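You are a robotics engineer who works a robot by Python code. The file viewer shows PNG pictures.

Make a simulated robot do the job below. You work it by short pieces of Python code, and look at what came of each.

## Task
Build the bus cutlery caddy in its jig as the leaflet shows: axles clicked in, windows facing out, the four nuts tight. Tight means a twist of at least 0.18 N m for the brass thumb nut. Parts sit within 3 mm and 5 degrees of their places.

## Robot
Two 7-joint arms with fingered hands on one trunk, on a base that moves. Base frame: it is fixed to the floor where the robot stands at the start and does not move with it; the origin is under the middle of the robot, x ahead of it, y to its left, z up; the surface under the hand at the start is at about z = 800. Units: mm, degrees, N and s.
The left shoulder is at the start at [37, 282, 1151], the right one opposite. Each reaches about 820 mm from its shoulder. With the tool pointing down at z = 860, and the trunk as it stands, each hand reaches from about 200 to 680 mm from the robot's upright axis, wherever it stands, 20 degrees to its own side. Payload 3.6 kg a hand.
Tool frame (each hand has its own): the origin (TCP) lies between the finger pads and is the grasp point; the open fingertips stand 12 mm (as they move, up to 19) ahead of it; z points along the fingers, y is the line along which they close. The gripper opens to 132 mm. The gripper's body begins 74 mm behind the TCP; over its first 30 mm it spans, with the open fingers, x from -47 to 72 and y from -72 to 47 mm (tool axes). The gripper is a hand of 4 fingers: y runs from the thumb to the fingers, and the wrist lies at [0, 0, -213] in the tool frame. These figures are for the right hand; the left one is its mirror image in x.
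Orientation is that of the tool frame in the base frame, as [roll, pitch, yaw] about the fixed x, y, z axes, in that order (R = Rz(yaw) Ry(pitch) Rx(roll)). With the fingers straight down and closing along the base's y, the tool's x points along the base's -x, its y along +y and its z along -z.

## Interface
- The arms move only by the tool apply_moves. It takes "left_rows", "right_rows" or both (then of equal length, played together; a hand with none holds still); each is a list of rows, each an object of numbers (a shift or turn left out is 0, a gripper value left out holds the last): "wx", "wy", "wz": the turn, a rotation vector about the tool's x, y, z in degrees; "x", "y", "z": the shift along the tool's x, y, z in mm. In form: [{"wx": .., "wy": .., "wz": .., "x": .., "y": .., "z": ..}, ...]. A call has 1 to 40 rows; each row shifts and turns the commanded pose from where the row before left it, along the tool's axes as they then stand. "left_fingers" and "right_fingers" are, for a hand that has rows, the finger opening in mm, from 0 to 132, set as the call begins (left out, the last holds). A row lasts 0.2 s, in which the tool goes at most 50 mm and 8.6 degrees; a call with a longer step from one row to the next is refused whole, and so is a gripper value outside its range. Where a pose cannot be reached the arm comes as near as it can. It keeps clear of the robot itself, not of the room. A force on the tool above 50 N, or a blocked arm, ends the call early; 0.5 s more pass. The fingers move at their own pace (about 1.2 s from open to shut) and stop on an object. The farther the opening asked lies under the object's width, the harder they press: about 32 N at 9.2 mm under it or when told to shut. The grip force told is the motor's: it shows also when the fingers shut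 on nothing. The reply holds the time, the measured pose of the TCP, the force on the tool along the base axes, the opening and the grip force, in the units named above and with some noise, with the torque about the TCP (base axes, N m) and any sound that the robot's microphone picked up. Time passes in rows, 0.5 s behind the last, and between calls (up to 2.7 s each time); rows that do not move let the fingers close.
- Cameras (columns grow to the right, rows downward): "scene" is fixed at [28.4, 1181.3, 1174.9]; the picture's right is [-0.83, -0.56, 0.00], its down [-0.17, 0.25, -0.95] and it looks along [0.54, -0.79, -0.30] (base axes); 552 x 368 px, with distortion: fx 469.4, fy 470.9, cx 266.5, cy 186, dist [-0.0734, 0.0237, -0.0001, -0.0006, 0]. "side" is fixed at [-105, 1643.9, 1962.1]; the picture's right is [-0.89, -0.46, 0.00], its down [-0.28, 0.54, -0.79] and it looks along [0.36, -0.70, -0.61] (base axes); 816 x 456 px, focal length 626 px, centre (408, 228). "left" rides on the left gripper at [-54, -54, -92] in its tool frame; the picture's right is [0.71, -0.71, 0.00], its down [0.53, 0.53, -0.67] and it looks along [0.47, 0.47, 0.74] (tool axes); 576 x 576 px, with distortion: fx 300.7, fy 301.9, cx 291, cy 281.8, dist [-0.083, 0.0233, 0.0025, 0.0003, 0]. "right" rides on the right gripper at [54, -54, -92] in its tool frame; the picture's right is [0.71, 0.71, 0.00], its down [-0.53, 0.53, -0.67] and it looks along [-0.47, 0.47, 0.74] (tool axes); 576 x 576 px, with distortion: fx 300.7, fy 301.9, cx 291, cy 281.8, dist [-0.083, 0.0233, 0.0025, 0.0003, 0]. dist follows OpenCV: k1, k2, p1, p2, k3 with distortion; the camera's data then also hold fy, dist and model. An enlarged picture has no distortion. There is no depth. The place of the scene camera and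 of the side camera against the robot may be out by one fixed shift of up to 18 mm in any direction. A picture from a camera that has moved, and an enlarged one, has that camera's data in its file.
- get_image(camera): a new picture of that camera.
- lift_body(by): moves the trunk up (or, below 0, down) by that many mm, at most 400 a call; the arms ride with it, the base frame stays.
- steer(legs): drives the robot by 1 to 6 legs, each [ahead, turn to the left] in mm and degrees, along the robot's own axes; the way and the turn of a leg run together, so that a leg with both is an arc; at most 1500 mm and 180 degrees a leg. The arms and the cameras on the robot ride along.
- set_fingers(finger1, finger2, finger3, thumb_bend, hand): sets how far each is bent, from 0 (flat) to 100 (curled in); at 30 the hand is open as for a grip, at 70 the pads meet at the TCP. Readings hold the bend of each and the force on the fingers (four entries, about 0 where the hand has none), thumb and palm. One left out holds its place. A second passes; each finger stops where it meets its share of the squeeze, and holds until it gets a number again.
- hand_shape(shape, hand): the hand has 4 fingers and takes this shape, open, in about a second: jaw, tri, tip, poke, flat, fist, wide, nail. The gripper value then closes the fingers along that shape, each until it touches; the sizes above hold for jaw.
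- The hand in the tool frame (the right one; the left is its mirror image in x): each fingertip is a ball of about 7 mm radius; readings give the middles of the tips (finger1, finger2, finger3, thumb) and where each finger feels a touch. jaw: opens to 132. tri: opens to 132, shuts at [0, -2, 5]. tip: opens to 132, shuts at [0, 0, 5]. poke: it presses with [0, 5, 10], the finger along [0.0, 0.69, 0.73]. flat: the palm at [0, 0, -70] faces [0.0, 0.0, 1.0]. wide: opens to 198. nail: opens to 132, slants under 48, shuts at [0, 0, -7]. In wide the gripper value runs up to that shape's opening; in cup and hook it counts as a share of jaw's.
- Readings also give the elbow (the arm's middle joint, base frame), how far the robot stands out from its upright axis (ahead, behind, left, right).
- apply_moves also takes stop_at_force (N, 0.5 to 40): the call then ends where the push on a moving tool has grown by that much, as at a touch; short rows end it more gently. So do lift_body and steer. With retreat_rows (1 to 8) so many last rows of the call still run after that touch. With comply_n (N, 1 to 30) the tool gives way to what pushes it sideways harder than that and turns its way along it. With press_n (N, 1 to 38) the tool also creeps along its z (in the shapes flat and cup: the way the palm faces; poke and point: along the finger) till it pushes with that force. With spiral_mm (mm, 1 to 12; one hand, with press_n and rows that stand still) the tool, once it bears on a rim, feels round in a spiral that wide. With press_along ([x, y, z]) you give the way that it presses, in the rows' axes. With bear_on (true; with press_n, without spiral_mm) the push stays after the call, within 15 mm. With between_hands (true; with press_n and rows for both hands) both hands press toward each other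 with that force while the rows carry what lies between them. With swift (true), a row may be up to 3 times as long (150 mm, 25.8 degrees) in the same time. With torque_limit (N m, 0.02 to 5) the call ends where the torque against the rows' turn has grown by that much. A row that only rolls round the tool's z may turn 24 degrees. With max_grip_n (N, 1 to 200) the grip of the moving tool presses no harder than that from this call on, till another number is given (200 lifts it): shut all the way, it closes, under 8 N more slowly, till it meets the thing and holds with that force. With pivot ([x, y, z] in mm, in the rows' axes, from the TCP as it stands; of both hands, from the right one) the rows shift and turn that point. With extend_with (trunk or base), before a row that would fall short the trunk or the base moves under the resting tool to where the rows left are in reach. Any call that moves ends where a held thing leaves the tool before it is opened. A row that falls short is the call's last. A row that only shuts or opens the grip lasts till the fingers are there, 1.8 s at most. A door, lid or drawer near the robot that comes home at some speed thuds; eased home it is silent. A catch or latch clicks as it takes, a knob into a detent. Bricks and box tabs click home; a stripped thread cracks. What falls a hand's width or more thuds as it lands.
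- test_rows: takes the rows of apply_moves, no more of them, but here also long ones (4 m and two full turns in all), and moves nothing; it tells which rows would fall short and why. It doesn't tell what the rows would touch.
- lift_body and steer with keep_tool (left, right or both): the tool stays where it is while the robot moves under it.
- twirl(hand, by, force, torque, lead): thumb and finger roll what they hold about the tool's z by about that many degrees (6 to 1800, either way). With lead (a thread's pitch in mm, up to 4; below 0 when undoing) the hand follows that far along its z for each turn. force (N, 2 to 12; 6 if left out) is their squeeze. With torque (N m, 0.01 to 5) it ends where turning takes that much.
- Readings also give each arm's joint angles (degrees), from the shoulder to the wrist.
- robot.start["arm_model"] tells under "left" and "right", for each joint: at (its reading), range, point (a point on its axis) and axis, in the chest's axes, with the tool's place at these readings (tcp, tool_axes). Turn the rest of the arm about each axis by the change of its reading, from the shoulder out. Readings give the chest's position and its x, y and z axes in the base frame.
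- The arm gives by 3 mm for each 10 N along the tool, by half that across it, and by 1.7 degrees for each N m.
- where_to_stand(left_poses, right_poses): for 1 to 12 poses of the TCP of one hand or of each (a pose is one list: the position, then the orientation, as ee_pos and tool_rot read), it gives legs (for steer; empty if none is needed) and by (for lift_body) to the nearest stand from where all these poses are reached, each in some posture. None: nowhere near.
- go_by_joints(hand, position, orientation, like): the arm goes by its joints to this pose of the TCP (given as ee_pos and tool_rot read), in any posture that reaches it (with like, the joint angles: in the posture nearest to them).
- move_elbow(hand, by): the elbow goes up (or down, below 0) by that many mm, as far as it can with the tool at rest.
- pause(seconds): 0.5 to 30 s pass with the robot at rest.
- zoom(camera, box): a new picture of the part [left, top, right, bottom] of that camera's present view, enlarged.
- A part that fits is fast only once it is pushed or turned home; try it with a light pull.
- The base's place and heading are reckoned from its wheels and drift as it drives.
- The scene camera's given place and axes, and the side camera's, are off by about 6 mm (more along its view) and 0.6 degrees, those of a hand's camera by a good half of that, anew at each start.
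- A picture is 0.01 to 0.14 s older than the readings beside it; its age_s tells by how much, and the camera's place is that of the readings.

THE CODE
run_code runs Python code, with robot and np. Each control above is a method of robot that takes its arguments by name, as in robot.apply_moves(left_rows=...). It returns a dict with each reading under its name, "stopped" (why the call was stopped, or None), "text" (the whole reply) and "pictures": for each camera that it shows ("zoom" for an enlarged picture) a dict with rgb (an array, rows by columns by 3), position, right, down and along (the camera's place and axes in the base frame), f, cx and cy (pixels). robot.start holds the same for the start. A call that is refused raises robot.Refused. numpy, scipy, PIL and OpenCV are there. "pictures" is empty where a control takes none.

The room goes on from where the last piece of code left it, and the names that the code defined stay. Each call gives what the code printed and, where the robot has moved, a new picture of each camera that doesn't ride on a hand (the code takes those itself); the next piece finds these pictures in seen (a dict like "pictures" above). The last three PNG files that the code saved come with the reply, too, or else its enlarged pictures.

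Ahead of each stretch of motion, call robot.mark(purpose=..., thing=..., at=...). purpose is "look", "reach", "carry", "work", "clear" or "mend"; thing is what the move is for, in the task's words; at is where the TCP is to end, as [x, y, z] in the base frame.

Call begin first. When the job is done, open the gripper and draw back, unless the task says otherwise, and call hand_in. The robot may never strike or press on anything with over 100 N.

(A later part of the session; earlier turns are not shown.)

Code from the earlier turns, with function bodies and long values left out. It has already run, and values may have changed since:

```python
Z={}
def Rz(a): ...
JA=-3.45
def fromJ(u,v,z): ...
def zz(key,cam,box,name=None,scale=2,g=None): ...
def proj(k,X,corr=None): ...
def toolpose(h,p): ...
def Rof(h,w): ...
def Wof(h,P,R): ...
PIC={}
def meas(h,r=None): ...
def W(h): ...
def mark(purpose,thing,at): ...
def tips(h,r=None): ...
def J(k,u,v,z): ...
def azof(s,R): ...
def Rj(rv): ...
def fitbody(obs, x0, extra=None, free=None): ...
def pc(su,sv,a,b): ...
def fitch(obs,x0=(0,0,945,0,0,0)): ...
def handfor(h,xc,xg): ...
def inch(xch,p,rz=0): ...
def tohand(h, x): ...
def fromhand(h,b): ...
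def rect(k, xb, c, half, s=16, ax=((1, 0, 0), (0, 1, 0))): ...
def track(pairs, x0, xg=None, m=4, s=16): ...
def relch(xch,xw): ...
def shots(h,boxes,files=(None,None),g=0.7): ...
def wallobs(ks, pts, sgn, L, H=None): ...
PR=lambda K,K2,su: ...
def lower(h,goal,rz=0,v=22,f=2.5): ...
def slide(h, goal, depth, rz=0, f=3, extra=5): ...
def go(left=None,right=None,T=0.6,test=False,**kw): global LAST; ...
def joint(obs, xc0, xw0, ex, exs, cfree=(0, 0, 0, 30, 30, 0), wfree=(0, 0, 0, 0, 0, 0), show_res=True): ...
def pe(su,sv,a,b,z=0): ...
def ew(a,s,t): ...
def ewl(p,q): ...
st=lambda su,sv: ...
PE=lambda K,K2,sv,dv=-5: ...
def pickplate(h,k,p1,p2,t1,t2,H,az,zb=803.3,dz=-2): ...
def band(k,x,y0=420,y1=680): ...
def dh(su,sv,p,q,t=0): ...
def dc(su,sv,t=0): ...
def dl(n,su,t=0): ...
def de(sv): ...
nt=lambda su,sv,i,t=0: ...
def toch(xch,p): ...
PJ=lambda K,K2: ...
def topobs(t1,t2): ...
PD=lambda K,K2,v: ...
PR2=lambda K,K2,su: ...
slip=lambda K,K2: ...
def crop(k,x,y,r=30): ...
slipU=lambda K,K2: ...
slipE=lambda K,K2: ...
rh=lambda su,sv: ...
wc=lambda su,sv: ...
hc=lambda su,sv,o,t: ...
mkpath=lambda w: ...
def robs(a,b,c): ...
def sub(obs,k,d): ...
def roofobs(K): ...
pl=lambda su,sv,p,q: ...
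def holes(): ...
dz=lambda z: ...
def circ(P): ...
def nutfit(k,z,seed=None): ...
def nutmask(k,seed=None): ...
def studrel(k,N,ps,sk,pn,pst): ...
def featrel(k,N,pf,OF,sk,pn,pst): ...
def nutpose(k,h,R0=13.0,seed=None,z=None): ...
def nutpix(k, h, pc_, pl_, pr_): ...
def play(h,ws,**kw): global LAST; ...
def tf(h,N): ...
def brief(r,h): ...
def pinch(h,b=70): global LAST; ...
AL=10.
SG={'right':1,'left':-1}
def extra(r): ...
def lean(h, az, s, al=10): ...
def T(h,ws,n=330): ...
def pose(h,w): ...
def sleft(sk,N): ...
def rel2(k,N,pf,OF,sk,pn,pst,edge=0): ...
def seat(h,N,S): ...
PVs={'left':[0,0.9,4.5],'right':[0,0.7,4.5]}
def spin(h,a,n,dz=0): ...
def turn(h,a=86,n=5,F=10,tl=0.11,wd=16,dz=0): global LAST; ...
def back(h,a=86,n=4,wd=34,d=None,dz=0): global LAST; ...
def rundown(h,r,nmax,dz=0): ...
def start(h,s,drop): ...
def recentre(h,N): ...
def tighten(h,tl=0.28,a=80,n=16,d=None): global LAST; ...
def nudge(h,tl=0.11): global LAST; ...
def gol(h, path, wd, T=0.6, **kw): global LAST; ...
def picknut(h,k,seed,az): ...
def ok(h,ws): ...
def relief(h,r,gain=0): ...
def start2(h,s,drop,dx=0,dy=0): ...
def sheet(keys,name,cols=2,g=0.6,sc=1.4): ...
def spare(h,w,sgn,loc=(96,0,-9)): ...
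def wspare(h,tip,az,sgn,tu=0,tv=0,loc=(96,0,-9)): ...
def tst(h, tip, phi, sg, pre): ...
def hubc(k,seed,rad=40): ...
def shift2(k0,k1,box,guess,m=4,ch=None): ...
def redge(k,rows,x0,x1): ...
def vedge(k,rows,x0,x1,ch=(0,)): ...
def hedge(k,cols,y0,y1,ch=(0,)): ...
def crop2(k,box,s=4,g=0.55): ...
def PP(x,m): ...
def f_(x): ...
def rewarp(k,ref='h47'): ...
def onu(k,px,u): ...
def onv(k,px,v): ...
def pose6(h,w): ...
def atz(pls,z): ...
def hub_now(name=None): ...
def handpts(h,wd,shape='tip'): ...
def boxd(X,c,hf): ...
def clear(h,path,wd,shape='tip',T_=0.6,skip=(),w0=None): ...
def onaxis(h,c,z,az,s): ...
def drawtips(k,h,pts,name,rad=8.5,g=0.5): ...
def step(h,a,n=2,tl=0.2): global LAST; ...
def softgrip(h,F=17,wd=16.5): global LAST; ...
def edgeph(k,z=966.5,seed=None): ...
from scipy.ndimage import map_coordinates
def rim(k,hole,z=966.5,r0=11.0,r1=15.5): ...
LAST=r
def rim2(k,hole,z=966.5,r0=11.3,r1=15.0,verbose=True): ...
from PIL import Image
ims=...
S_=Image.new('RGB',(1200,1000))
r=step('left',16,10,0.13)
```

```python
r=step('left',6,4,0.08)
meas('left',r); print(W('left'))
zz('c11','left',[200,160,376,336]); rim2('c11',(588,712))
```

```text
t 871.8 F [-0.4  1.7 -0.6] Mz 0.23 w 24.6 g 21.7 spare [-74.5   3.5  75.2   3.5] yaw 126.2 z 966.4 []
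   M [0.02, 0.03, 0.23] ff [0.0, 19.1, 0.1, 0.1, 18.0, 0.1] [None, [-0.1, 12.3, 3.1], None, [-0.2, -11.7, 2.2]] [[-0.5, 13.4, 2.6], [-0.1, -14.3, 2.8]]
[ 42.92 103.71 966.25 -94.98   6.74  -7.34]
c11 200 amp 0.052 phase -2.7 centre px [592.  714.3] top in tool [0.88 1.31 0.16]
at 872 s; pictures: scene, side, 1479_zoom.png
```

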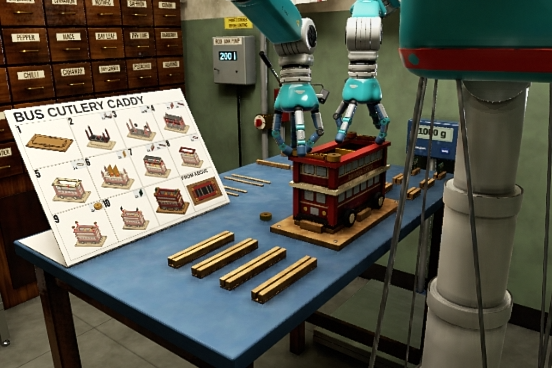

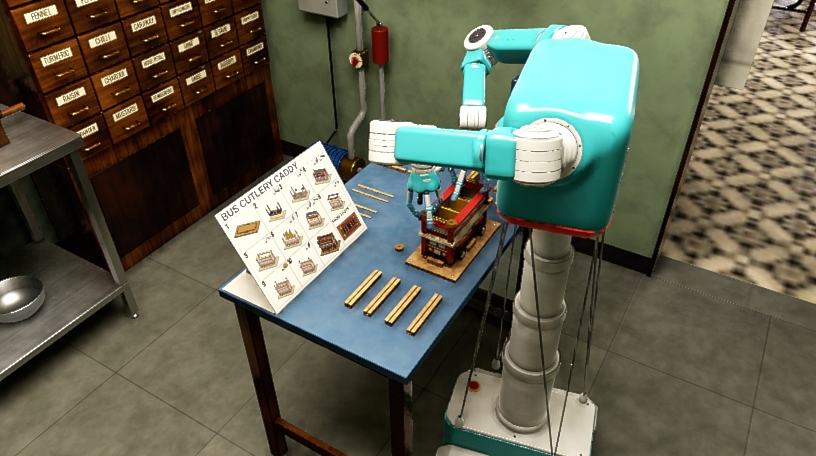

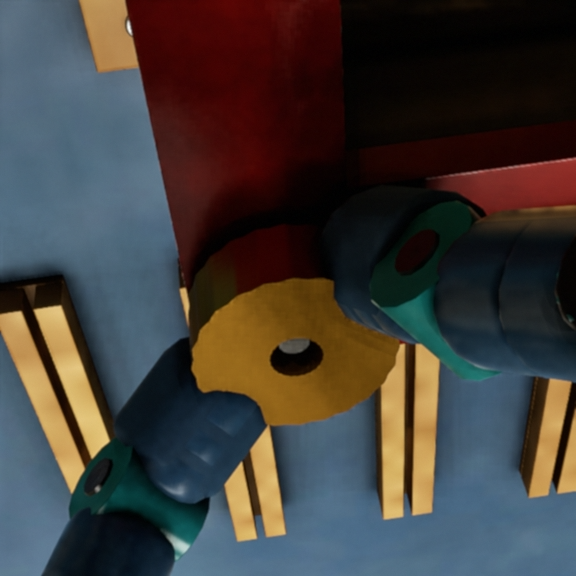

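```python
r=step('left',3,2,0.08)
meas('left',r); print(W('left'))
zz('c12','left',[200,160,376,336]); rim2('c12',(588,712))
```

```text
t 872.7 F [ 0.8 -0.   0.5] Mz 0.29 w 24.5 g 22.8 spare [-74.5   3.5  75.2   3.5] yaw 123.1 z 966.4 []
   M [-0.01, 0.03, 0.29] ff [0.0, 19.0, 0.1, 0.0, 18.6, 0.1] [None, [0.4, 11.9, 2.0], None, [0.0, -11.9, 2.8]] [[-0.5, 13.4, 2.6], [-0.1, -14.3, 2.8]]
[ 43.15 104.74 966.68 -98.35   6.21  -7.81]
c12 219 amp 0.060 phase -5.0 centre px [588.4 713.1] top in tool [0.6  1.34 0.07]
at 873 s; pictures: scene, side, 1483_zoom.png
```

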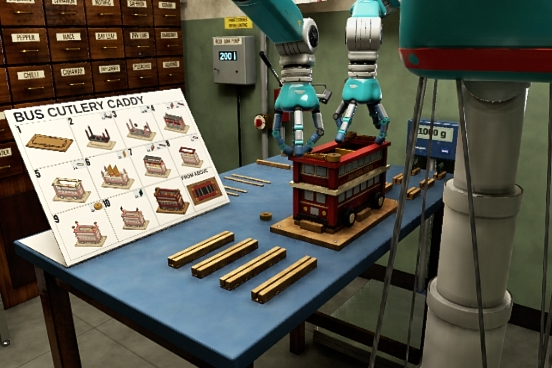

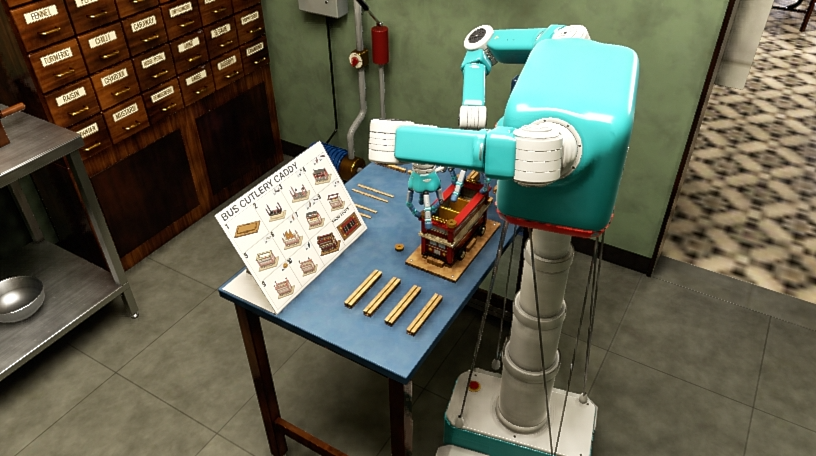

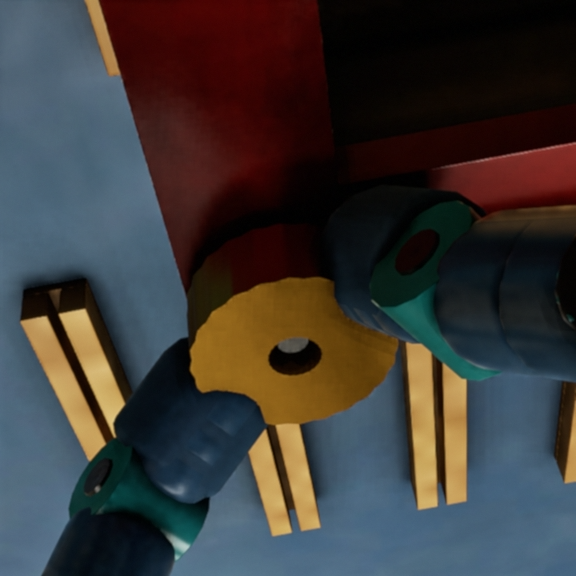

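```python
w=W('left')
c=(-38.5,105.8)
wa=onaxis('left',c,980,0,-1)
up=tuple(w+np.array([0,0,16,0,0,0]))
mid=(10,105.5,992,-55,0,0)
path=[up,mid,wa]
print(np.round(wa,1)); clear('left',path,36)
print(go(left=path,test=True))
```

```text
[-38.4 104.6 980.    0.   -7.   -7. ]
Traceback (most recent call last):
  File "code336", line 7, in <module>
    print(np.round(wa,1)); clear('left',path,36)
                           ~~~~~^^^^^^^^^^^^^^^^
  File "code291", line 13, in clear
    at,D=timeline(W(h) if w0 is None else w0,path,T_); P=handpts(h,wd,shape); best={}
         ~~~~~~~~^^^^^^^^^^^^^^^^^^^^^^^^^^^^^^^^^^^^
  File "code31", line 18, in timeline
    for w,v in wps:
        ^^^
ValueError: too many values to unpack (expected 2)
at 873 s; pictures: none, as the robot has not moved
```

```python
import linecache
path=[(tuple(w+np.array([0,0,22,0,0,0])),50),((10,105.5,992,-55,0,0),80),((wa[0],wa[1],988,0,wa[4],wa[5]),80),((wa[0],wa[1],978,0,wa[4],wa[5]),30)]
clear('left',path,36)
print(go(left=path,test=2))
```

```text
{'body': (-0.6, 0.0), 'roof': (-1.6, 0.0), 'topF': (-9.0, 0.0)}
20 rows
every row is in reach
[[ 43.1 104.7 966.7 -98.4   6.2  -7.8]
 [ 43.1 104.7 968.4 -98.4   6.2  -7.8]
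 [ 43.1 104.7 973.1 -98.4   6.2  -7.8]
 [ 42.6 104.8 979.9 -97.6   6.1  -7.7]
 [ 40.2 104.8 985.9 -94.6   5.7  -7.1]
 [ 36.1 104.9 989.1 -89.2   4.9  -6.2]
 [ 30.5 105.  989.9 -81.8   3.8  -4.8]
 [ 24.7 105.2 990.5 -74.2   2.8  -3.5]
 [ 18.9 105.3 991.1 -66.7   1.7  -2.1]
 [ 13.  105.4 991.5 -59.1   0.6  -1.2]
 [  6.7 105.4 991.5 -51.5  -0.4  -0.9]
 [  0.2 105.3 991.2 -43.8  -1.4  -1.4]
 [ -6.5 105.2 990.6 -36.2  -2.4  -2.4]
 [-13.3 105.1 990.1 -28.6  -3.4  -3.4]
 [-20.  105.  989.5 -20.9  -4.4  -4.4]
 [-26.7 104.8 989.  -13.3  -5.3  -5.3]
 [-32.7 104.7 987.8  -6.5  -6.2  -6.2]
 [-36.5 104.6 985.   -2.2  -6.8  -6.8]
 [-38.3 104.6 981.8  -0.1  -7.   -7. ]
 [-38.4 104.6 979.    0.   -7.   -7. ]
 [-38.4 104.6 978.    0.   -7.   -7. ]]
True
at 873 s; pictures: scene, side
```

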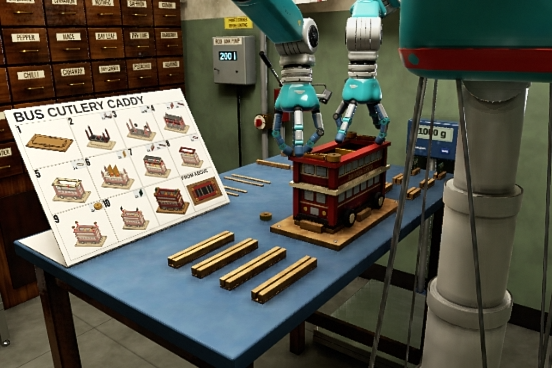

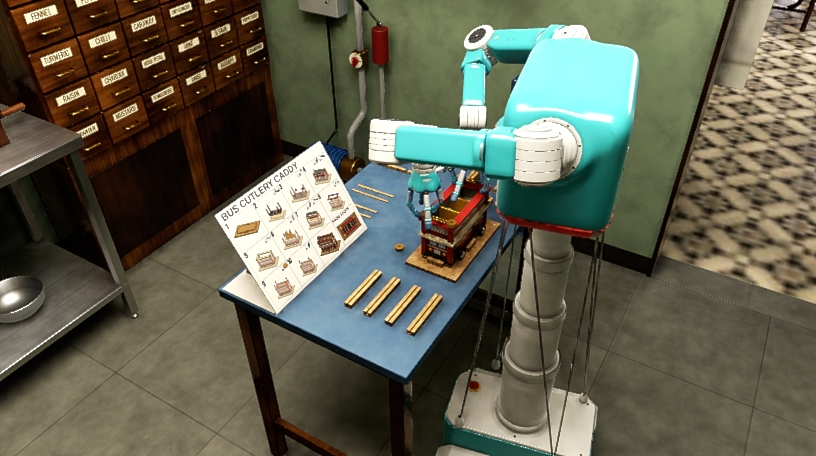

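```python
mark('reach','near front brass thumb nut',(wa[0],wa[1],967))
r=gol('left',path,33)
SG['left']=-1
zz('d1','left',[200,160,376,336]);
```

```text
t 877.8 stopped None
left W[-37.33 105.33 976.79  -0.32  -7.39  -6.83] err[ 1.08  0.71 -1.21 -0.32 -0.36  0.2 ] F[-0.05 -0.71 -0.2 ] M[ 0.   -0.03 -0.01] w 34.4 g 0.1 q[  80   13  -99  113 -116   81   64]
left joints allow a turn about the tool's z of: [210.0, -130.0]
at 878 s; pictures: scene, side, 1490_zoom.png
```

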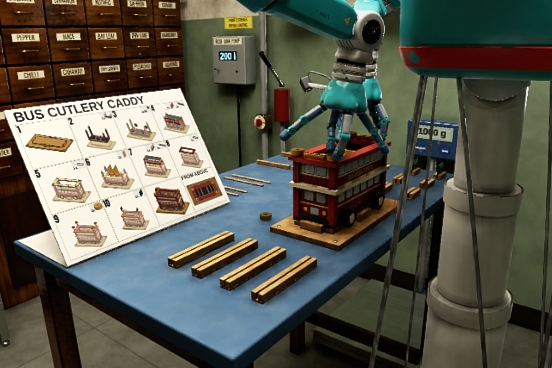

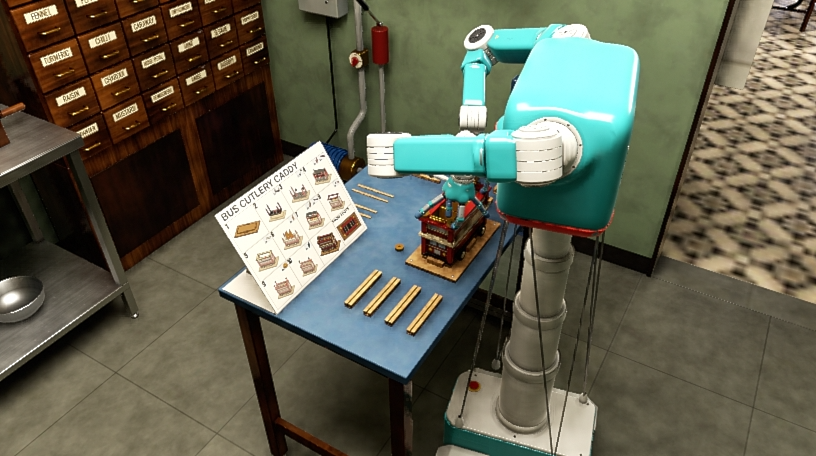

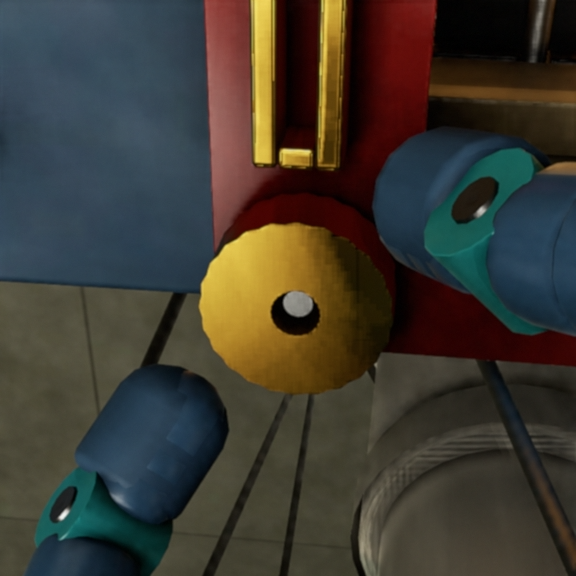

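```python
ph,t=rim2('d1',(592,622))
dnl=np.array([-SG['left']*np.sin(np.radians(AL)),0,np.cos(np.radians(AL))])
goal=np.array(PVs['left'])-dnl*(4.5-0.4)/dnl[2]
d=t-goal; print(goal,d)
P,R=toolpose('left',Z[PIC['left']]); print('vertical in tool',R.T@np.array([0,0,-1.]), 'shift J',Rz(-JA)@R@d)
```

```text
d1 239 amp 0.050 phase -0.6 centre px [589.  626.4] top in tool [ 1.59  2.36 11.19]
[-0.72  0.9   0.4 ] [ 2.31  1.46 10.79]
vertical in tool [0.18 0.01 0.98] shift J [ -1.25   0.73 -11.03]
at 878 s; pictures: none, as the robot has not moved
```

```python
lat=d-dnl*(d@dnl); ver=dnl*(d@dnl-0.3)
fr=[(1.0,0.35),(0,0.4),(0,0.25)]
rows=[dict(zip('xyz',map(float,lat*a+ver*b))) for a,b in fr]
r=robot.apply_moves(left_rows=rows,left_fingers=31,stop_at_force=3); brief(r,'left'); meas('left',r); print(W('left'))
zz('d2','left',[200,160,376,336]); ph,t=rim2('d2',(592,720)); print(t-goal)
```

```text
t 878.9 F [ 0.5 -0.4  5.9] Mz 0.0 w 30.8 g 0.1 spare [-93.8  -8.   95.   -8.9] yaw -139.1 z 967.3 []
[-38.19 106.66 967.4   -0.47  -7.51  -6.89]
d2 259 amp 0.056 phase -0.8 centre px [579.1 690.9] top in tool [-0.52  1.07  1.09]
[0.2  0.17 0.69]
at 879 s; pictures: scene, side, 1494_zoom.png
```

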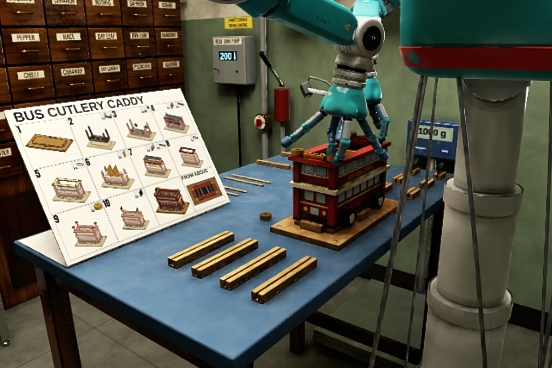

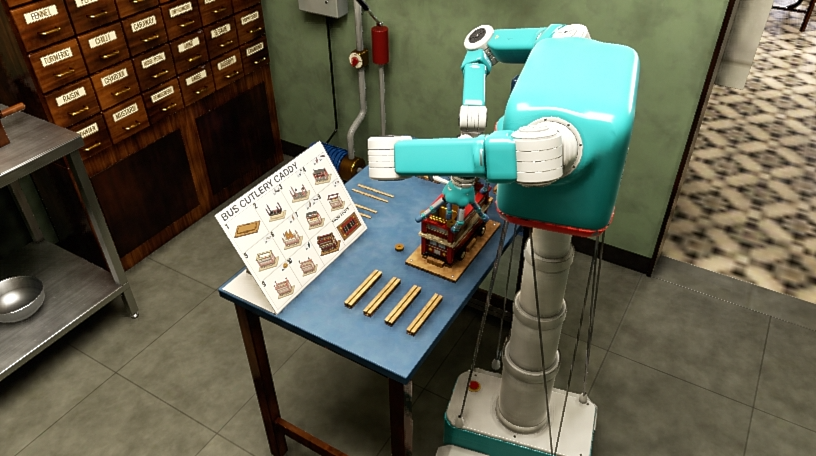

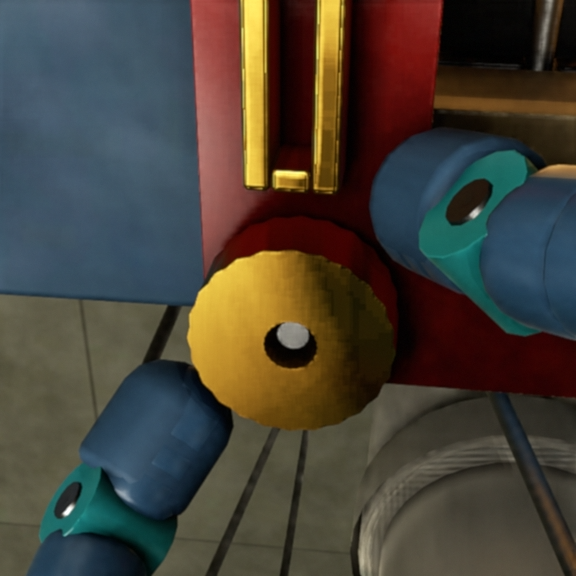

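```python
tips('left',r); print(r['left_moment'])
zz('d3','scene',[280,120,360,180]);
```

```text
tips [[-93.8, 0.1, -8.0], [0.0, 21.9, 4.8], [95.0, -0.5, -8.9], [0.0, -22.1, 6.3]] forces [0.0, 0.1, 0.0, 0.0, 0.1, 0.0] bend [6.0, 61.0, 6.0, 61.0] {}
[-0.14, -0.11, 0.0]
at 879 s; pictures: 1496_zoom.png
```

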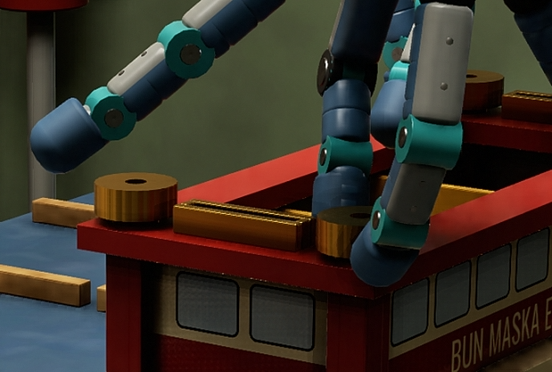

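```python
h='left'; mark('work','near front brass thumb nut',W(h))
r=robot.apply_moves(left_rows=[{'x':float(-dnl[0]*1.0),'z':float(-dnl[2]*1.0)}],left_fingers=22,max_grip_n=17); brief(r,h)
if not extra(r):
    r=robot.apply_moves(left_rows=[{}],left_fingers=16.5,max_grip_n=20); brief(r,h); tips(h,r)
meas('left',r); print(W('left'))
zz('d4','left',[200,160,376,336]); ph,t=rim2('d4',(582,690)); print(t-goal)
```

```text
t 879.6 F [ 0.5 -1.8 -0.4] Mz -0.02 w 27.6 g 17.3 spare [-90.6  -4.4  91.5  -4.6] yaw -139.1 z 966.1 []
t 880.3 F [ 0.6 -1.9  0. ] Mz -0.08 w 25.9 g 19.8 spare [-81.4   1.   84.1  -0.4] yaw -139.1 z 966.3 []
tips [[-81.4, 0.6, 1.0], [-0.1, 14.8, 2.6], [84.1, 0.5, -0.4], [0.8, -15.9, 3.4]] forces [0.0, 14.6, 0.1, 0.1, 16.0, 0.0] bend [21.0, 67.0, 18.0, 63.0] {'left_touch': [None, [-0.1, 12.7, 2.5], None, [0.0, -12.7, 3.1]]}
[-38.75 105.21 967.72  -0.46  -7.38  -6.83]
d4 169 amp 0.055 phase -0.9 centre px [583.3 692.9] top in tool [0.05 1.27 1.56]
[0.77 0.37 1.16]
at 880 s; pictures: scene, side, 1500_zoom.png
```

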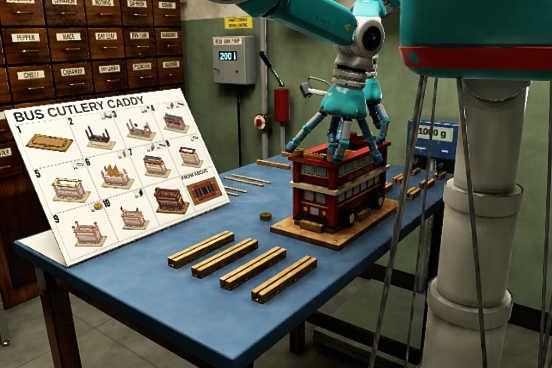

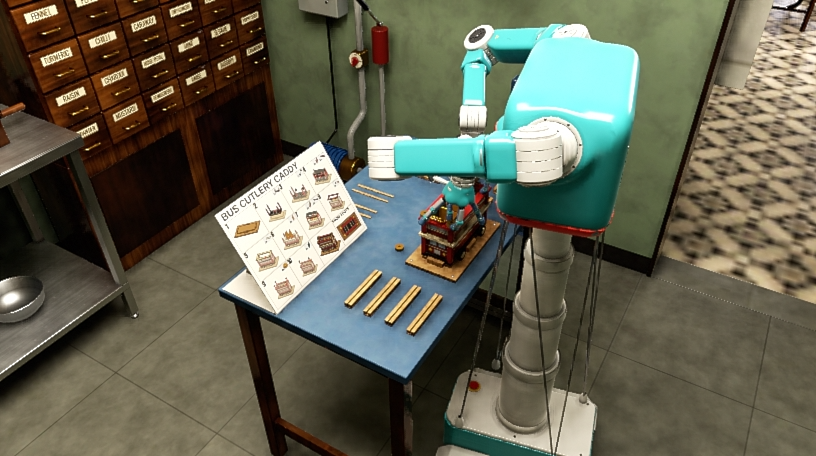

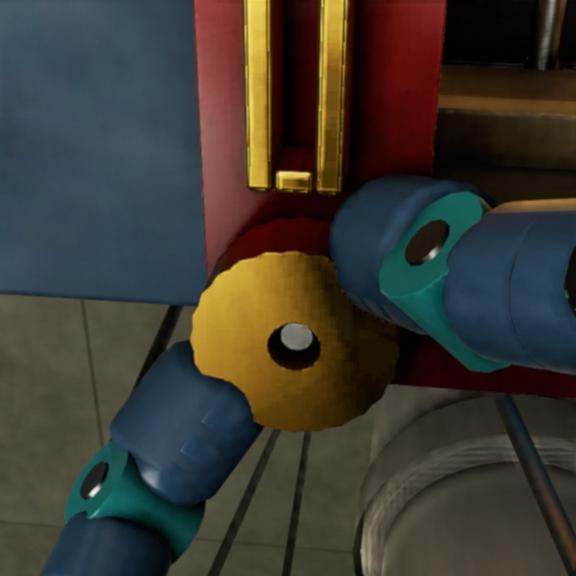

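```python
def twist(h,a,n,tl,F=22,dz=0,wd=16.5):
    global LAST
    rows=spin(h,a,n)
    s=SG[h]; dn_=np.array([-s*np.sin(np.radians(AL)),0,np.cos(np.radians(AL))])
    for i in range(min(2,n)): rows[i]['x']+=float(dn_[0]*dz/2); rows[i]['z']+=float(dn_[2]*dz/2)
    r=robot.apply_moves(**{h+'_rows':rows+[{},{}],h+'_fingers':wd},torque_limit=tl,pivot=PVs[h],max_grip_n=F); LAST=r; brief(r,h); print('   M',r[h+'_moment'],'ff',r[h+'_finger forces'],r.get(h+'_touch'),np.array(r[h+'_fingertips'])[[1,3]].tolist()); return r
r=twist('left',12,4,0.31,22,0.8)
meas('left',r); print(W('left'))
zz('d5','left',[200,160,376,336]); ph,t=rim2('d5',(582,700)); print(t-goal)
```

```text
t 882.0 F [ 0.8 -0.4 -0.1] Mz 0.01 w 23.2 g 22.3 spare [-74.6   3.6  74.8   3.8] yaw -150.8 z 966.2 []
   M [-0.04, 0.01, 0.01] ff [0.1, 17.7, 0.1, 0.0, 17.9, 0.1] [None, [0.2, 12.1, 2.9], None, [0.0, -11.6, 3.3]] [[0.8, 13.1, 2.2], [-0.3, -14.0, 2.6]]
[-39.99 105.69 966.9  -12.    -8.29  -5.56]
d5 143 amp 0.059 phase -1.4 centre px [580.7 693.2] top in tool [-0.27  1.17  1.15]
[0.45 0.27 0.75]
at 882 s; pictures: scene, side, 1504_zoom.png
```

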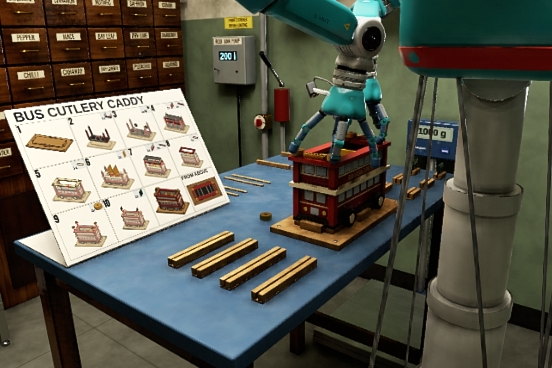

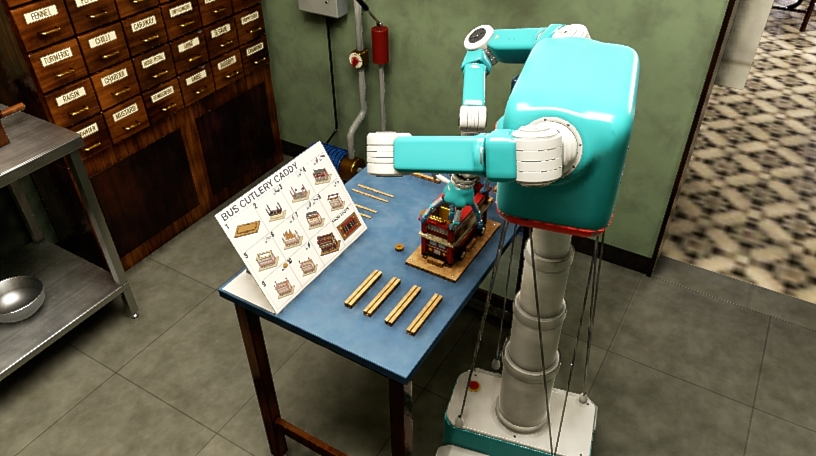

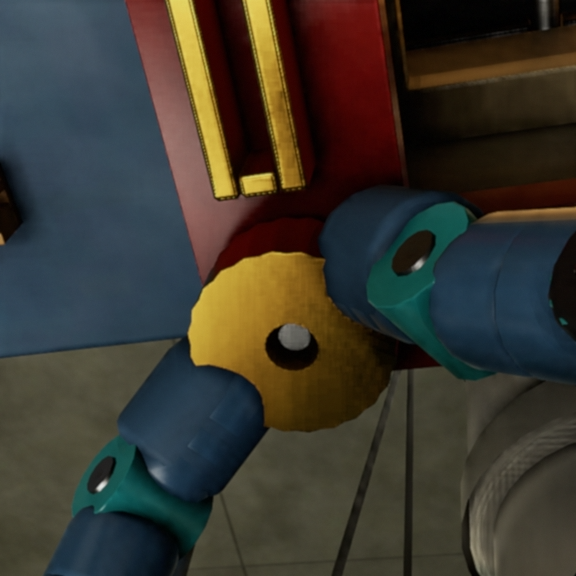

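```python
r=twist('left',12,6,0.22,22,0.4)
meas('left',r); print(W('left'))
zz('d6','left',[200,160,376,336]); ph,t=rim2('d6',(582,700)); print(t-goal)
```

```text
t 883.7 F [ 0.7 -0.1 -0.9] Mz -0.01 w 22.0 g 20.7 spare [-74.6   3.6  74.8   3.8] yaw -162.8 z 966.4 []
   M [-0.01, -0.01, -0.01] ff [0.0, 15.5, 0.0, 0.0, 15.3, 0.0] [None, [0.4, 11.9, 2.8], None, [-0.3, -12.3, 3.5]] [[0.4, 12.8, 2.0], [-0.1, -11.6, 3.6]]
[-40.99 105.86 965.38 -24.12  -9.37  -3.35]
d6 168 amp 0.058 phase 1.7 centre px [580.5 704.3] top in tool [-0.38  1.05 -0.18]
[ 0.35  0.15 -0.58]
at 884 s; pictures: scene, side, 1508_zoom.png
```

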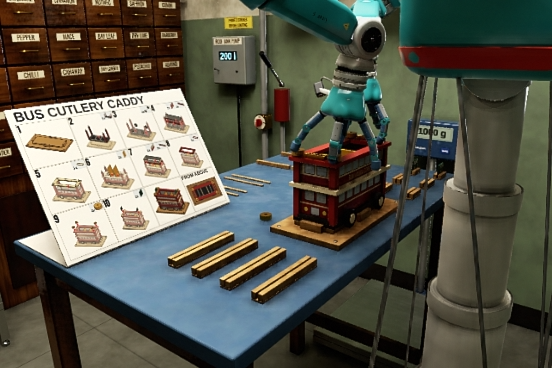

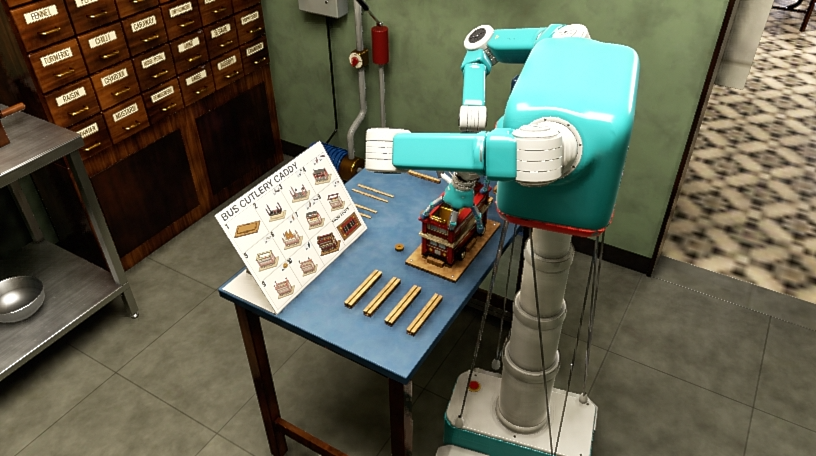

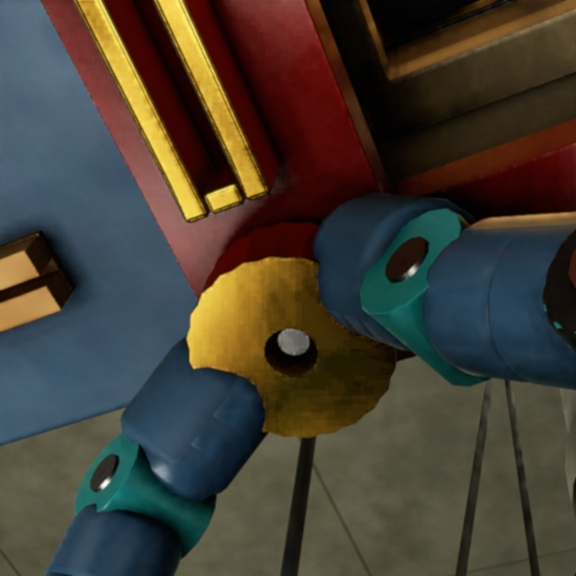

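```python
from scipy.ndimage import gaussian_filter
def topmap(k,hole,z=966.5):
    im=Z[k]['rgb'].astype(float); g=np.log(im[...,0]+im[...,1]+20); s=im[...,1]-im[...,2]
    c=J(k,*hole,z); rs=np.arange(4.2,12.3,0.1); A=np.radians(np.arange(0,360,0.5))
    X=np.stack([c[0]+rs[:,None]*np.cos(A),c[1]+rs[:,None]*np.sin(A),np.full((len(rs),len(A)),z)],-1).reshape(-1,3)
    o=fromJ(0,0,0); Xb=(Rz(JA)@(X*[1,1,1]).T).T+o
    p=(proj(k,Xb)-0.5)/2
    hp=gaussian_filter(g,0.8)-gaussian_filter(g,4)
    m=(gaussian_filter((im[...,0]>1.8*im[...,2]+5).astype(float)*(im[...,1]>1.3*im[...,2]),3)>0.98)
    V=map_coordinates(hp,[p[:,1],p[:,0]],order=1).reshape(len(rs),-1); M=map_coordinates(m.astype(float),[p[:,1],p[:,0]],order=0).reshape(len(rs),-1)>0.5
    return np.clip(V,-0.03,0.03),M
def rotof(a,b):
    out=[]
    for sft in range(-100,101):
        Vb=np.roll(b[0],-sft,1); Mb=np.roll(b[1],-sft,1); m=a[1]&Mb
        x=a[0][m]; y=Vb[m]; out.append(np.corrcoef(x,y)[0,1])
    out=np.array(out); i=np.argsort(-out); best=[]
    for j in i:
        if all(abs(j-q)>8 for q in best): best.append(j)
        if len(best)==3: break
    return [((j-100)/2,round(float(out[j]),2)) for j in best]
print(fromJ(10,20,900)-(Rz(JA)@np.array([10,20,900.])+fromJ(0,0,0)))
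HP={'d2':(579.1,690.9),'d4':(583.3,692.9),'d5':(580.7,693.2),'d6':(580.5,704.3),'c3':(598.9,703.8),'c4':(596.5,702.9),'c5':(582.8,698.6),'c6':(601.5,699.4),'c7':(593.3,702.6),'c8':(592.7,711.5),'c9':(588.7,716.6),'c10':(591.6,715.9),'c11':(592,714.3),'c12':(588.4,713.1)}
TM={k:topmap(k,v) for k,v in HP.items()}
for a,b in [('d2','d4'),('d4','d5'),('d5','d6'),('c3','c4'),('c4','c5'),('c5','c6'),('c6','c7'),('c7','c8'),('c8','c9'),('c9','c10'),('c10','c11'),('c11','c12')]: print(a,b,rotof(TM[a],TM[b]))
ims=[Image.fromarray(np.clip(255*(Z[k]['rgb'][230:450,170:410]/255.)**0.7,0,255).astype(np.uint8)).resize((600,550),Image.BICUBIC) for k in ('d2','d4','d5','d6')]
S_=Image.new('RGB',(1200,1100))
for i,m in enumerate(ims): S_.paste(m,((i%2)*600,(i//2)*550))
S_.save('cmp.png')
```

```text
[0. 0. 0.]
d2 d4 [(np.float64(1.0), 0.55), (np.float64(-3.5), 0.32), (np.float64(5.5), 0.26)]
d4 d5 [(np.float64(-28.0), 0.22), (np.float64(-13.0), 0.19), (np.float64(10.5), 0.19)]
d5 d6 [(np.float64(-27.0), 0.18), (np.float64(45.0), 0.17), (np.float64(11.0), 0.17)]
c3 c4 [(np.float64(-10.5), 0.6), (np.float64(-6.0), 0.52), (np.float64(-15.0), 0.52)]
c4 c5 [(np.float64(-18.0), 0.46), (np.float64(-24.0), 0.44), (np.float64(-13.5), 0.41)]
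c5 c6 [(np.float64(29.5), 0.47), (np.float64(18.0), 0.47), (np.float64(7.0), 0.47)]
c6 c7 [(np.float64(1.5), 0.53), (np.float64(-15.5), 0.53), (np.float64(-11.0), 0.52)]
c7 c8 [(np.float64(0.0), 0.69), (np.float64(-4.5), 0.56), (np.float64(4.5), 0.55)]
c8 c9 [(np.float64(-8.5), 0.44), (np.float64(-13.0), 0.43), (np.float64(-4.0), 0.42)]
c9 c10 [(np.float64(-7.5), 0.49), (np.float64(-19.5), 0.43), (np.float64(-24.0), 0.41)]
c10 c11 [(np.float64(-6.5), 0.47), (np.float64(7.0), 0.44), (np.float64(2.5), 0.41)]
c11 c12 [(np.float64(-3.0), 0.48), (np.float64(-25.0), 0.42), (np.float64(-7.5), 0.42)]
at 884 s; pictures: cmp.png
```

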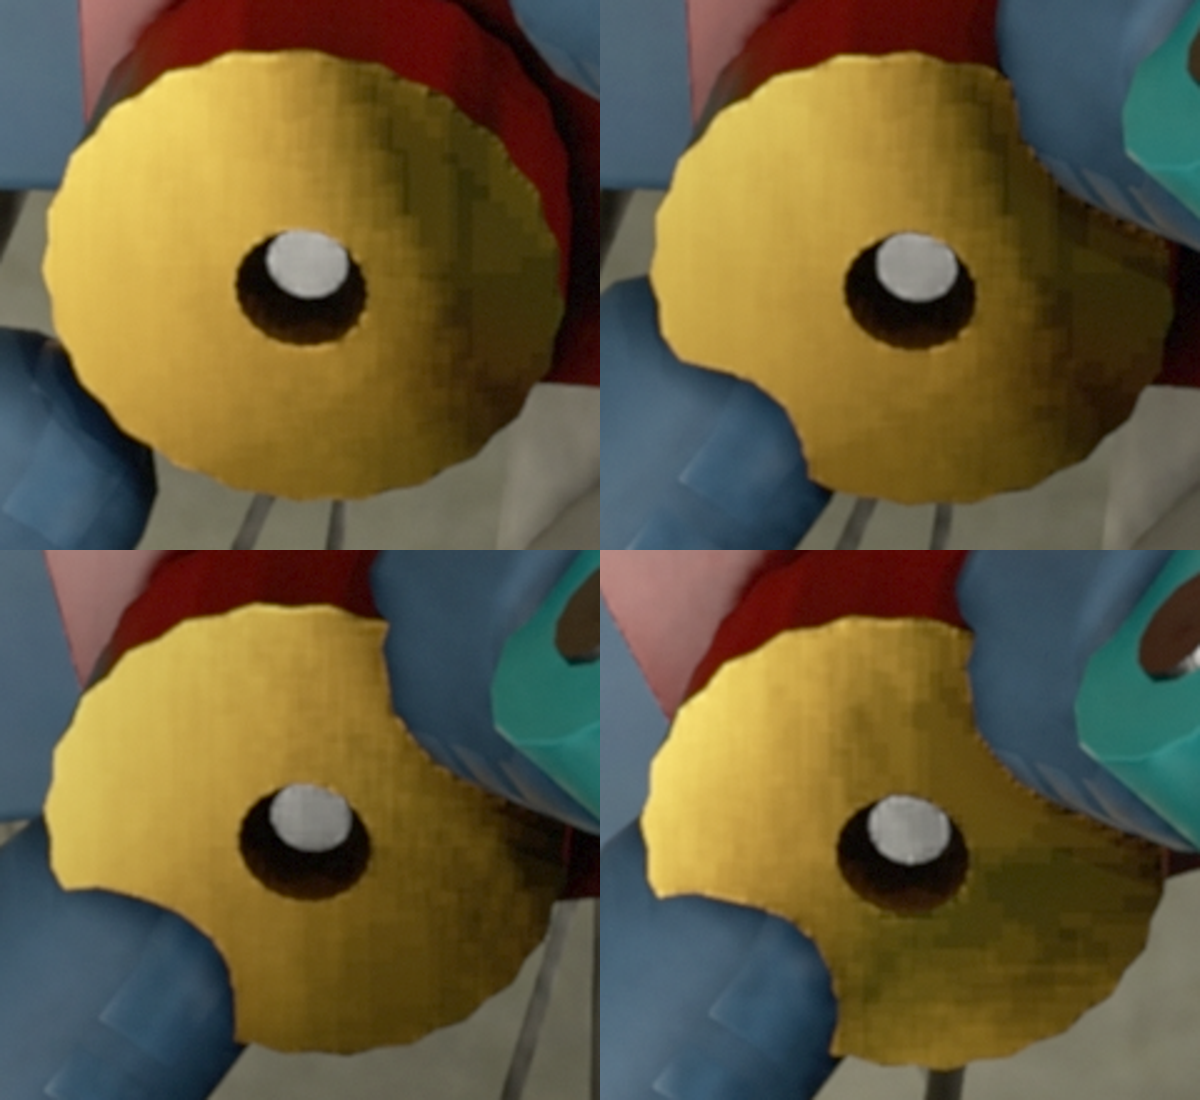

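```python
ks=list(Z.keys()); print(len(ks))
for i,k in enumerate(ks):
    p=Z[k]
    if p.get('cam') in('left','right') and i>len(ks)-330:
        try: w=Wof(p['cam'],*toolpose(p['cam'],p))
        except Exception as e: continue
        if 960<w[2]<1005 and abs(abs(w[0])-41)<12 and abs(abs(w[1])-106)<12: print(i,k,p['cam'],int(p['f']),np.round(w,0).astype(int).tolist(),p.get('time',''))
```

```text
627
429 R277 right 300 [42, -105, 998, 207, 0, 0] 
430 n1d right 964 [42, -105, 998, 207, 0, 0] 
431 n1e right 2865 [42, -105, 998, 207, 0, 0] 
432 R278 right 300 [42, -107, 980, 207, 0, 0] 
433 n1f right 964 [42, -107, 980, 207, 0, 0] 
434 R279 right 300 [42, -107, 973, 207, 0, 0] 
435 n1g right 964 [41, -108, 967, 215, 10, -2] 
436 R280 right 300 [43, -107, 971, 207, 0, 0] 
437 R281 right 300 [42, -111, 968, 444, 1, 0] 
439 R282 right 300 [39, -106, 969, 264, 0, 0] 
440 R283 right 300 [41, -107, 970, 180, 0, 0] 
441 R284 right 300 [42, -111, 971, 222, 0, 0] 
442 R285 right 300 [40, -111, 970, 222, 0, 0] 
443 R286 right 300 [40, -106, 969, 264, 0, 0] 
444 R287 right 300 [42, -108, 969, 180, 7, -7] 
445 R288 right 300 [42, -108, 970, 180, 7, -7] 
446 R289 right 300 [42, -106, 969, 180, 7, -7] 
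447 R290 right 300 [42, -107, 969, 181, 7, -7] 
448 R291 right 300 [41, -108, 967, 215, 10, -2] 
449 R292 right 300 [42, -108, 968, 206, 10, -3] 
450 n1h right 964 [42, -108, 968, 206, 10, -3] 
452 R294 right 300 [42, -108, 967, 206, 10, -3] 
462 L302 left 300 [-41, 104, 998, -6, 0, 0] 
463 nd left 962 [-41, 104, 998, -6, 0, 0] 
464 ne left 2857 [-41, 104, 998, -6, 0, 0] 
465 L303 left 300 [-39, 107, 980, -6, 0, 0] 
466 nf left 962 [-39, 107, 980, -6, 0, 0] 
467 L304 left 300 [-39, 106, 971, -6, 0, 0] 
468 ng left 962 [-39, 107, 966, -7, -8, -6] 
469 L305 left 300 [-40, 106, 968, -92, -7, 7] 
470 L306 left 300 [-39, 102, 968, -91, -7, 8] 
471 L307 left 300 [-39, 107, 966, -7, -8, -6] 
472 L308 left 300 [-44, 106, 967, -56, -10, 3] 
473 nh left 962 [-44, 106, 967, -56, -10, 3] 
474 L309 left 300 [-42, 106, 966, -63, -10, 4] 
475 ni left 962 [-42, 106, 966, -63, -10, 4] 
479 n3b left 962 [44, 106, 969, -63, 9, -3] 
487 L318 left 300 [42, 105, 998, -6, 0, 0] 
488 n2b left 962 [42, 105, 998, -6, 0, 0] 
490 n2f left 2857 [42, 105, 998, -6, 0, 0] 
491 L319 left 300 [45, 107, 980, -6, 0, 0] 
492 n2c left 962 [45, 107, 980, -6, 0, 0] 
494 L320 left 300 [42, 106, 971, -6, 0, 0] 
495 n2d left 962 [42, 104, 972, -54, 10, -2] 
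496 L321 left 300 [41, 106, 968, -92, 7, -7] 
497 L322 left 300 [40, 104, 969, -92, 7, -7] 
498 L323 left 300 [41, 105, 968, -85, 8, -7] 
499 L324 left 300 [42, 104, 972, -54, 10, -2] 
505 m6 left 277 [42, 104, 972, -54, 10, -2] 
506 m7 left 1699 [42, 104, 972, -54, 10, -2] 
507 L325 left 300 [30, 103, 971, -54, 10, -2] 
509 m9 left 962 [30, 103, 971, -54, 10, -2] 
514 L327 left 300 [39, 106, 970, -54, 10, -2] 
522 L331 left 300 [31, 104, 971, -54, 10, -2] 
557 L337 left 300 [31, 105, 971, -54, 10, -2] 
558 n3a left 962 [31, 105, 971, -54, 10, -2] 
559 L338 left 300 [46, 104, 968, -7, 8, 6] 
564 L341 left 300 [46, 105, 968, -7, 8, 6] 
565 L342 left 300 [46, 107, 975, -14, 9, 5] 
566 n3c left 962 [44, 106, 967, -78, 8, -5] 
567 L343 left 300 [46, 101, 967, -7, 8, 6] 
568 L344 left 300 [44, 104, 967, -7, 8, 6] 
569 L345 left 300 [44, 106, 975, -7, 8, 6] 
570 L346 left 300 [45, 103, 965, -7, 8, 6] 
572 L348 left 300 [40, 100, 967, -7, 8, 7] 
574 L350 left 300 [44, 104, 966, -27, 9, 3] 
575 L351 left 300 [45, 106, 970, -27, 9, 3] 
576 L352 left 300 [43, 105, 968, -27, 9, 3] 
577 L353 left 300 [46, 107, 976, -27, 9, 3] 
579 L354 left 300 [42, 105, 969, -27, 9, 3] 
580 L355 left 300 [42, 105, 969, -27, 9, 3] 
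588 L357 left 300 [43, 105, 968, -78, 8, -5] 
590 L359 left 300 [44, 103, 973, -78, 8, -5] 
591 L360 left 300 [44, 104, 967, -78, 8, -5] 
593 L362 left 300 [44, 106, 967, -78, 8, -5] 
594 L363 left 300 [44, 106, 967, -78, 8, -5] 
595 L364 left 300 [44, 106, 967, -78, 8, -5] 
596 L365 left 300 [41, 105, 967, -93, 7, -7] 
597 n3d left 962 [41, 105, 967, -93, 7, -7] 
598 L366 left 300 [44, 106, 969, -63, 9, -3] 
599 c1 left 962 [44, 106, 969, -63, 9, -3] 
601 L367 left 300 [44, 106, 968, -63, 9, -3] 
602 c3 left 962 [44, 106, 968, -63, 9, -3] 
603 L368 left 300 [45, 105, 967, -73, 9, -4] 
604 c4 left 962 [45, 105, 967, -73, 9, -4] 
605 L369 left 300 [43, 105, 966, -93, 7, -7] 
606 c5 left 962 [43, 105, 966, -93, 7, -7] 
607 L370 left 300 [44, 105, 967, -63, 10, -3] 
608 c6 left 962 [44, 105, 967, -63, 10, -3] 
609 L371 left 300 [44, 105, 967, -73, 9, -4] 
610 c7 left 962 [44, 105, 967, -73, 9, -4] 
611 L372 left 300 [45, 105, 966, -73, 9, -4] 
612 c8 left 962 [45, 105, 966, -73, 9, -4] 
613 L373 left 300 [43, 105, 966, -81, 8, -6] 
614 c9 left 962 [43, 105, 966, -81, 8, -6] 
615 L374 left 300 [44, 104, 966, -89, 7, -7] 
616 c10 left 962 [44, 104, 966, -89, 7, -7] 
617 L375 left 300 [43, 104, 966, -95, 7, -7] 
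618 c11 left 962 [43, 104, 966, -95, 7, -7] 
619 L376 left 300 [43, 105, 967, -98, 6, -8] 
620 c12 left 962 [43, 105, 967, -98, 6, -8] 
621 L377 left 300 [-37, 105, 977, 0, -7, -7] 
622 L378 left 300 [-38, 107, 967, 0, -8, -7] 
623 L379 left 300 [-39, 105, 968, 0, -7, -7] 
624 L380 left 300 [-40, 106, 967, -12, -8, -6] 
625 L381 left 300 [-41, 106, 965, -24, -9, -3] 
626 d6 left 962 [-41, 106, 965, -24, -9, -3]
at 884 s; pictures: none, as the robot has not moved
```

```python
ims=[Image.fromarray(np.clip(255*(Z[k]['rgb']/255.)**0.8,0,255).astype(np.uint8)) for k in ('nh','ni','n1g','n1h')]
S_=Image.new('RGB',(1152,1152))
for i,m in enumerate(ims): S_.paste(m,((i%2)*576,(i//2)*576))
S_.save('cmp.png')
for k in ('nh','ni'):
    try: rim2(k,(582,700))
    except Exception as e: print(e)
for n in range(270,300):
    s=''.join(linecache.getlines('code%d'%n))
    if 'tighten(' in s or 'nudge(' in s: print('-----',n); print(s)
```

```text
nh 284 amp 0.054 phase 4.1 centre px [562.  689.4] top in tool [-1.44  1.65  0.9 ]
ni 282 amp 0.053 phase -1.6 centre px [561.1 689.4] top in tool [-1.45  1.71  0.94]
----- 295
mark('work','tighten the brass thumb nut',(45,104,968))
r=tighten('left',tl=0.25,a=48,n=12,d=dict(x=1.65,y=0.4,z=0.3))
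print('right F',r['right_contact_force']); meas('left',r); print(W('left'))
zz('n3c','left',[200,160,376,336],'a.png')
at 884 s; pictures: cmp.png
```

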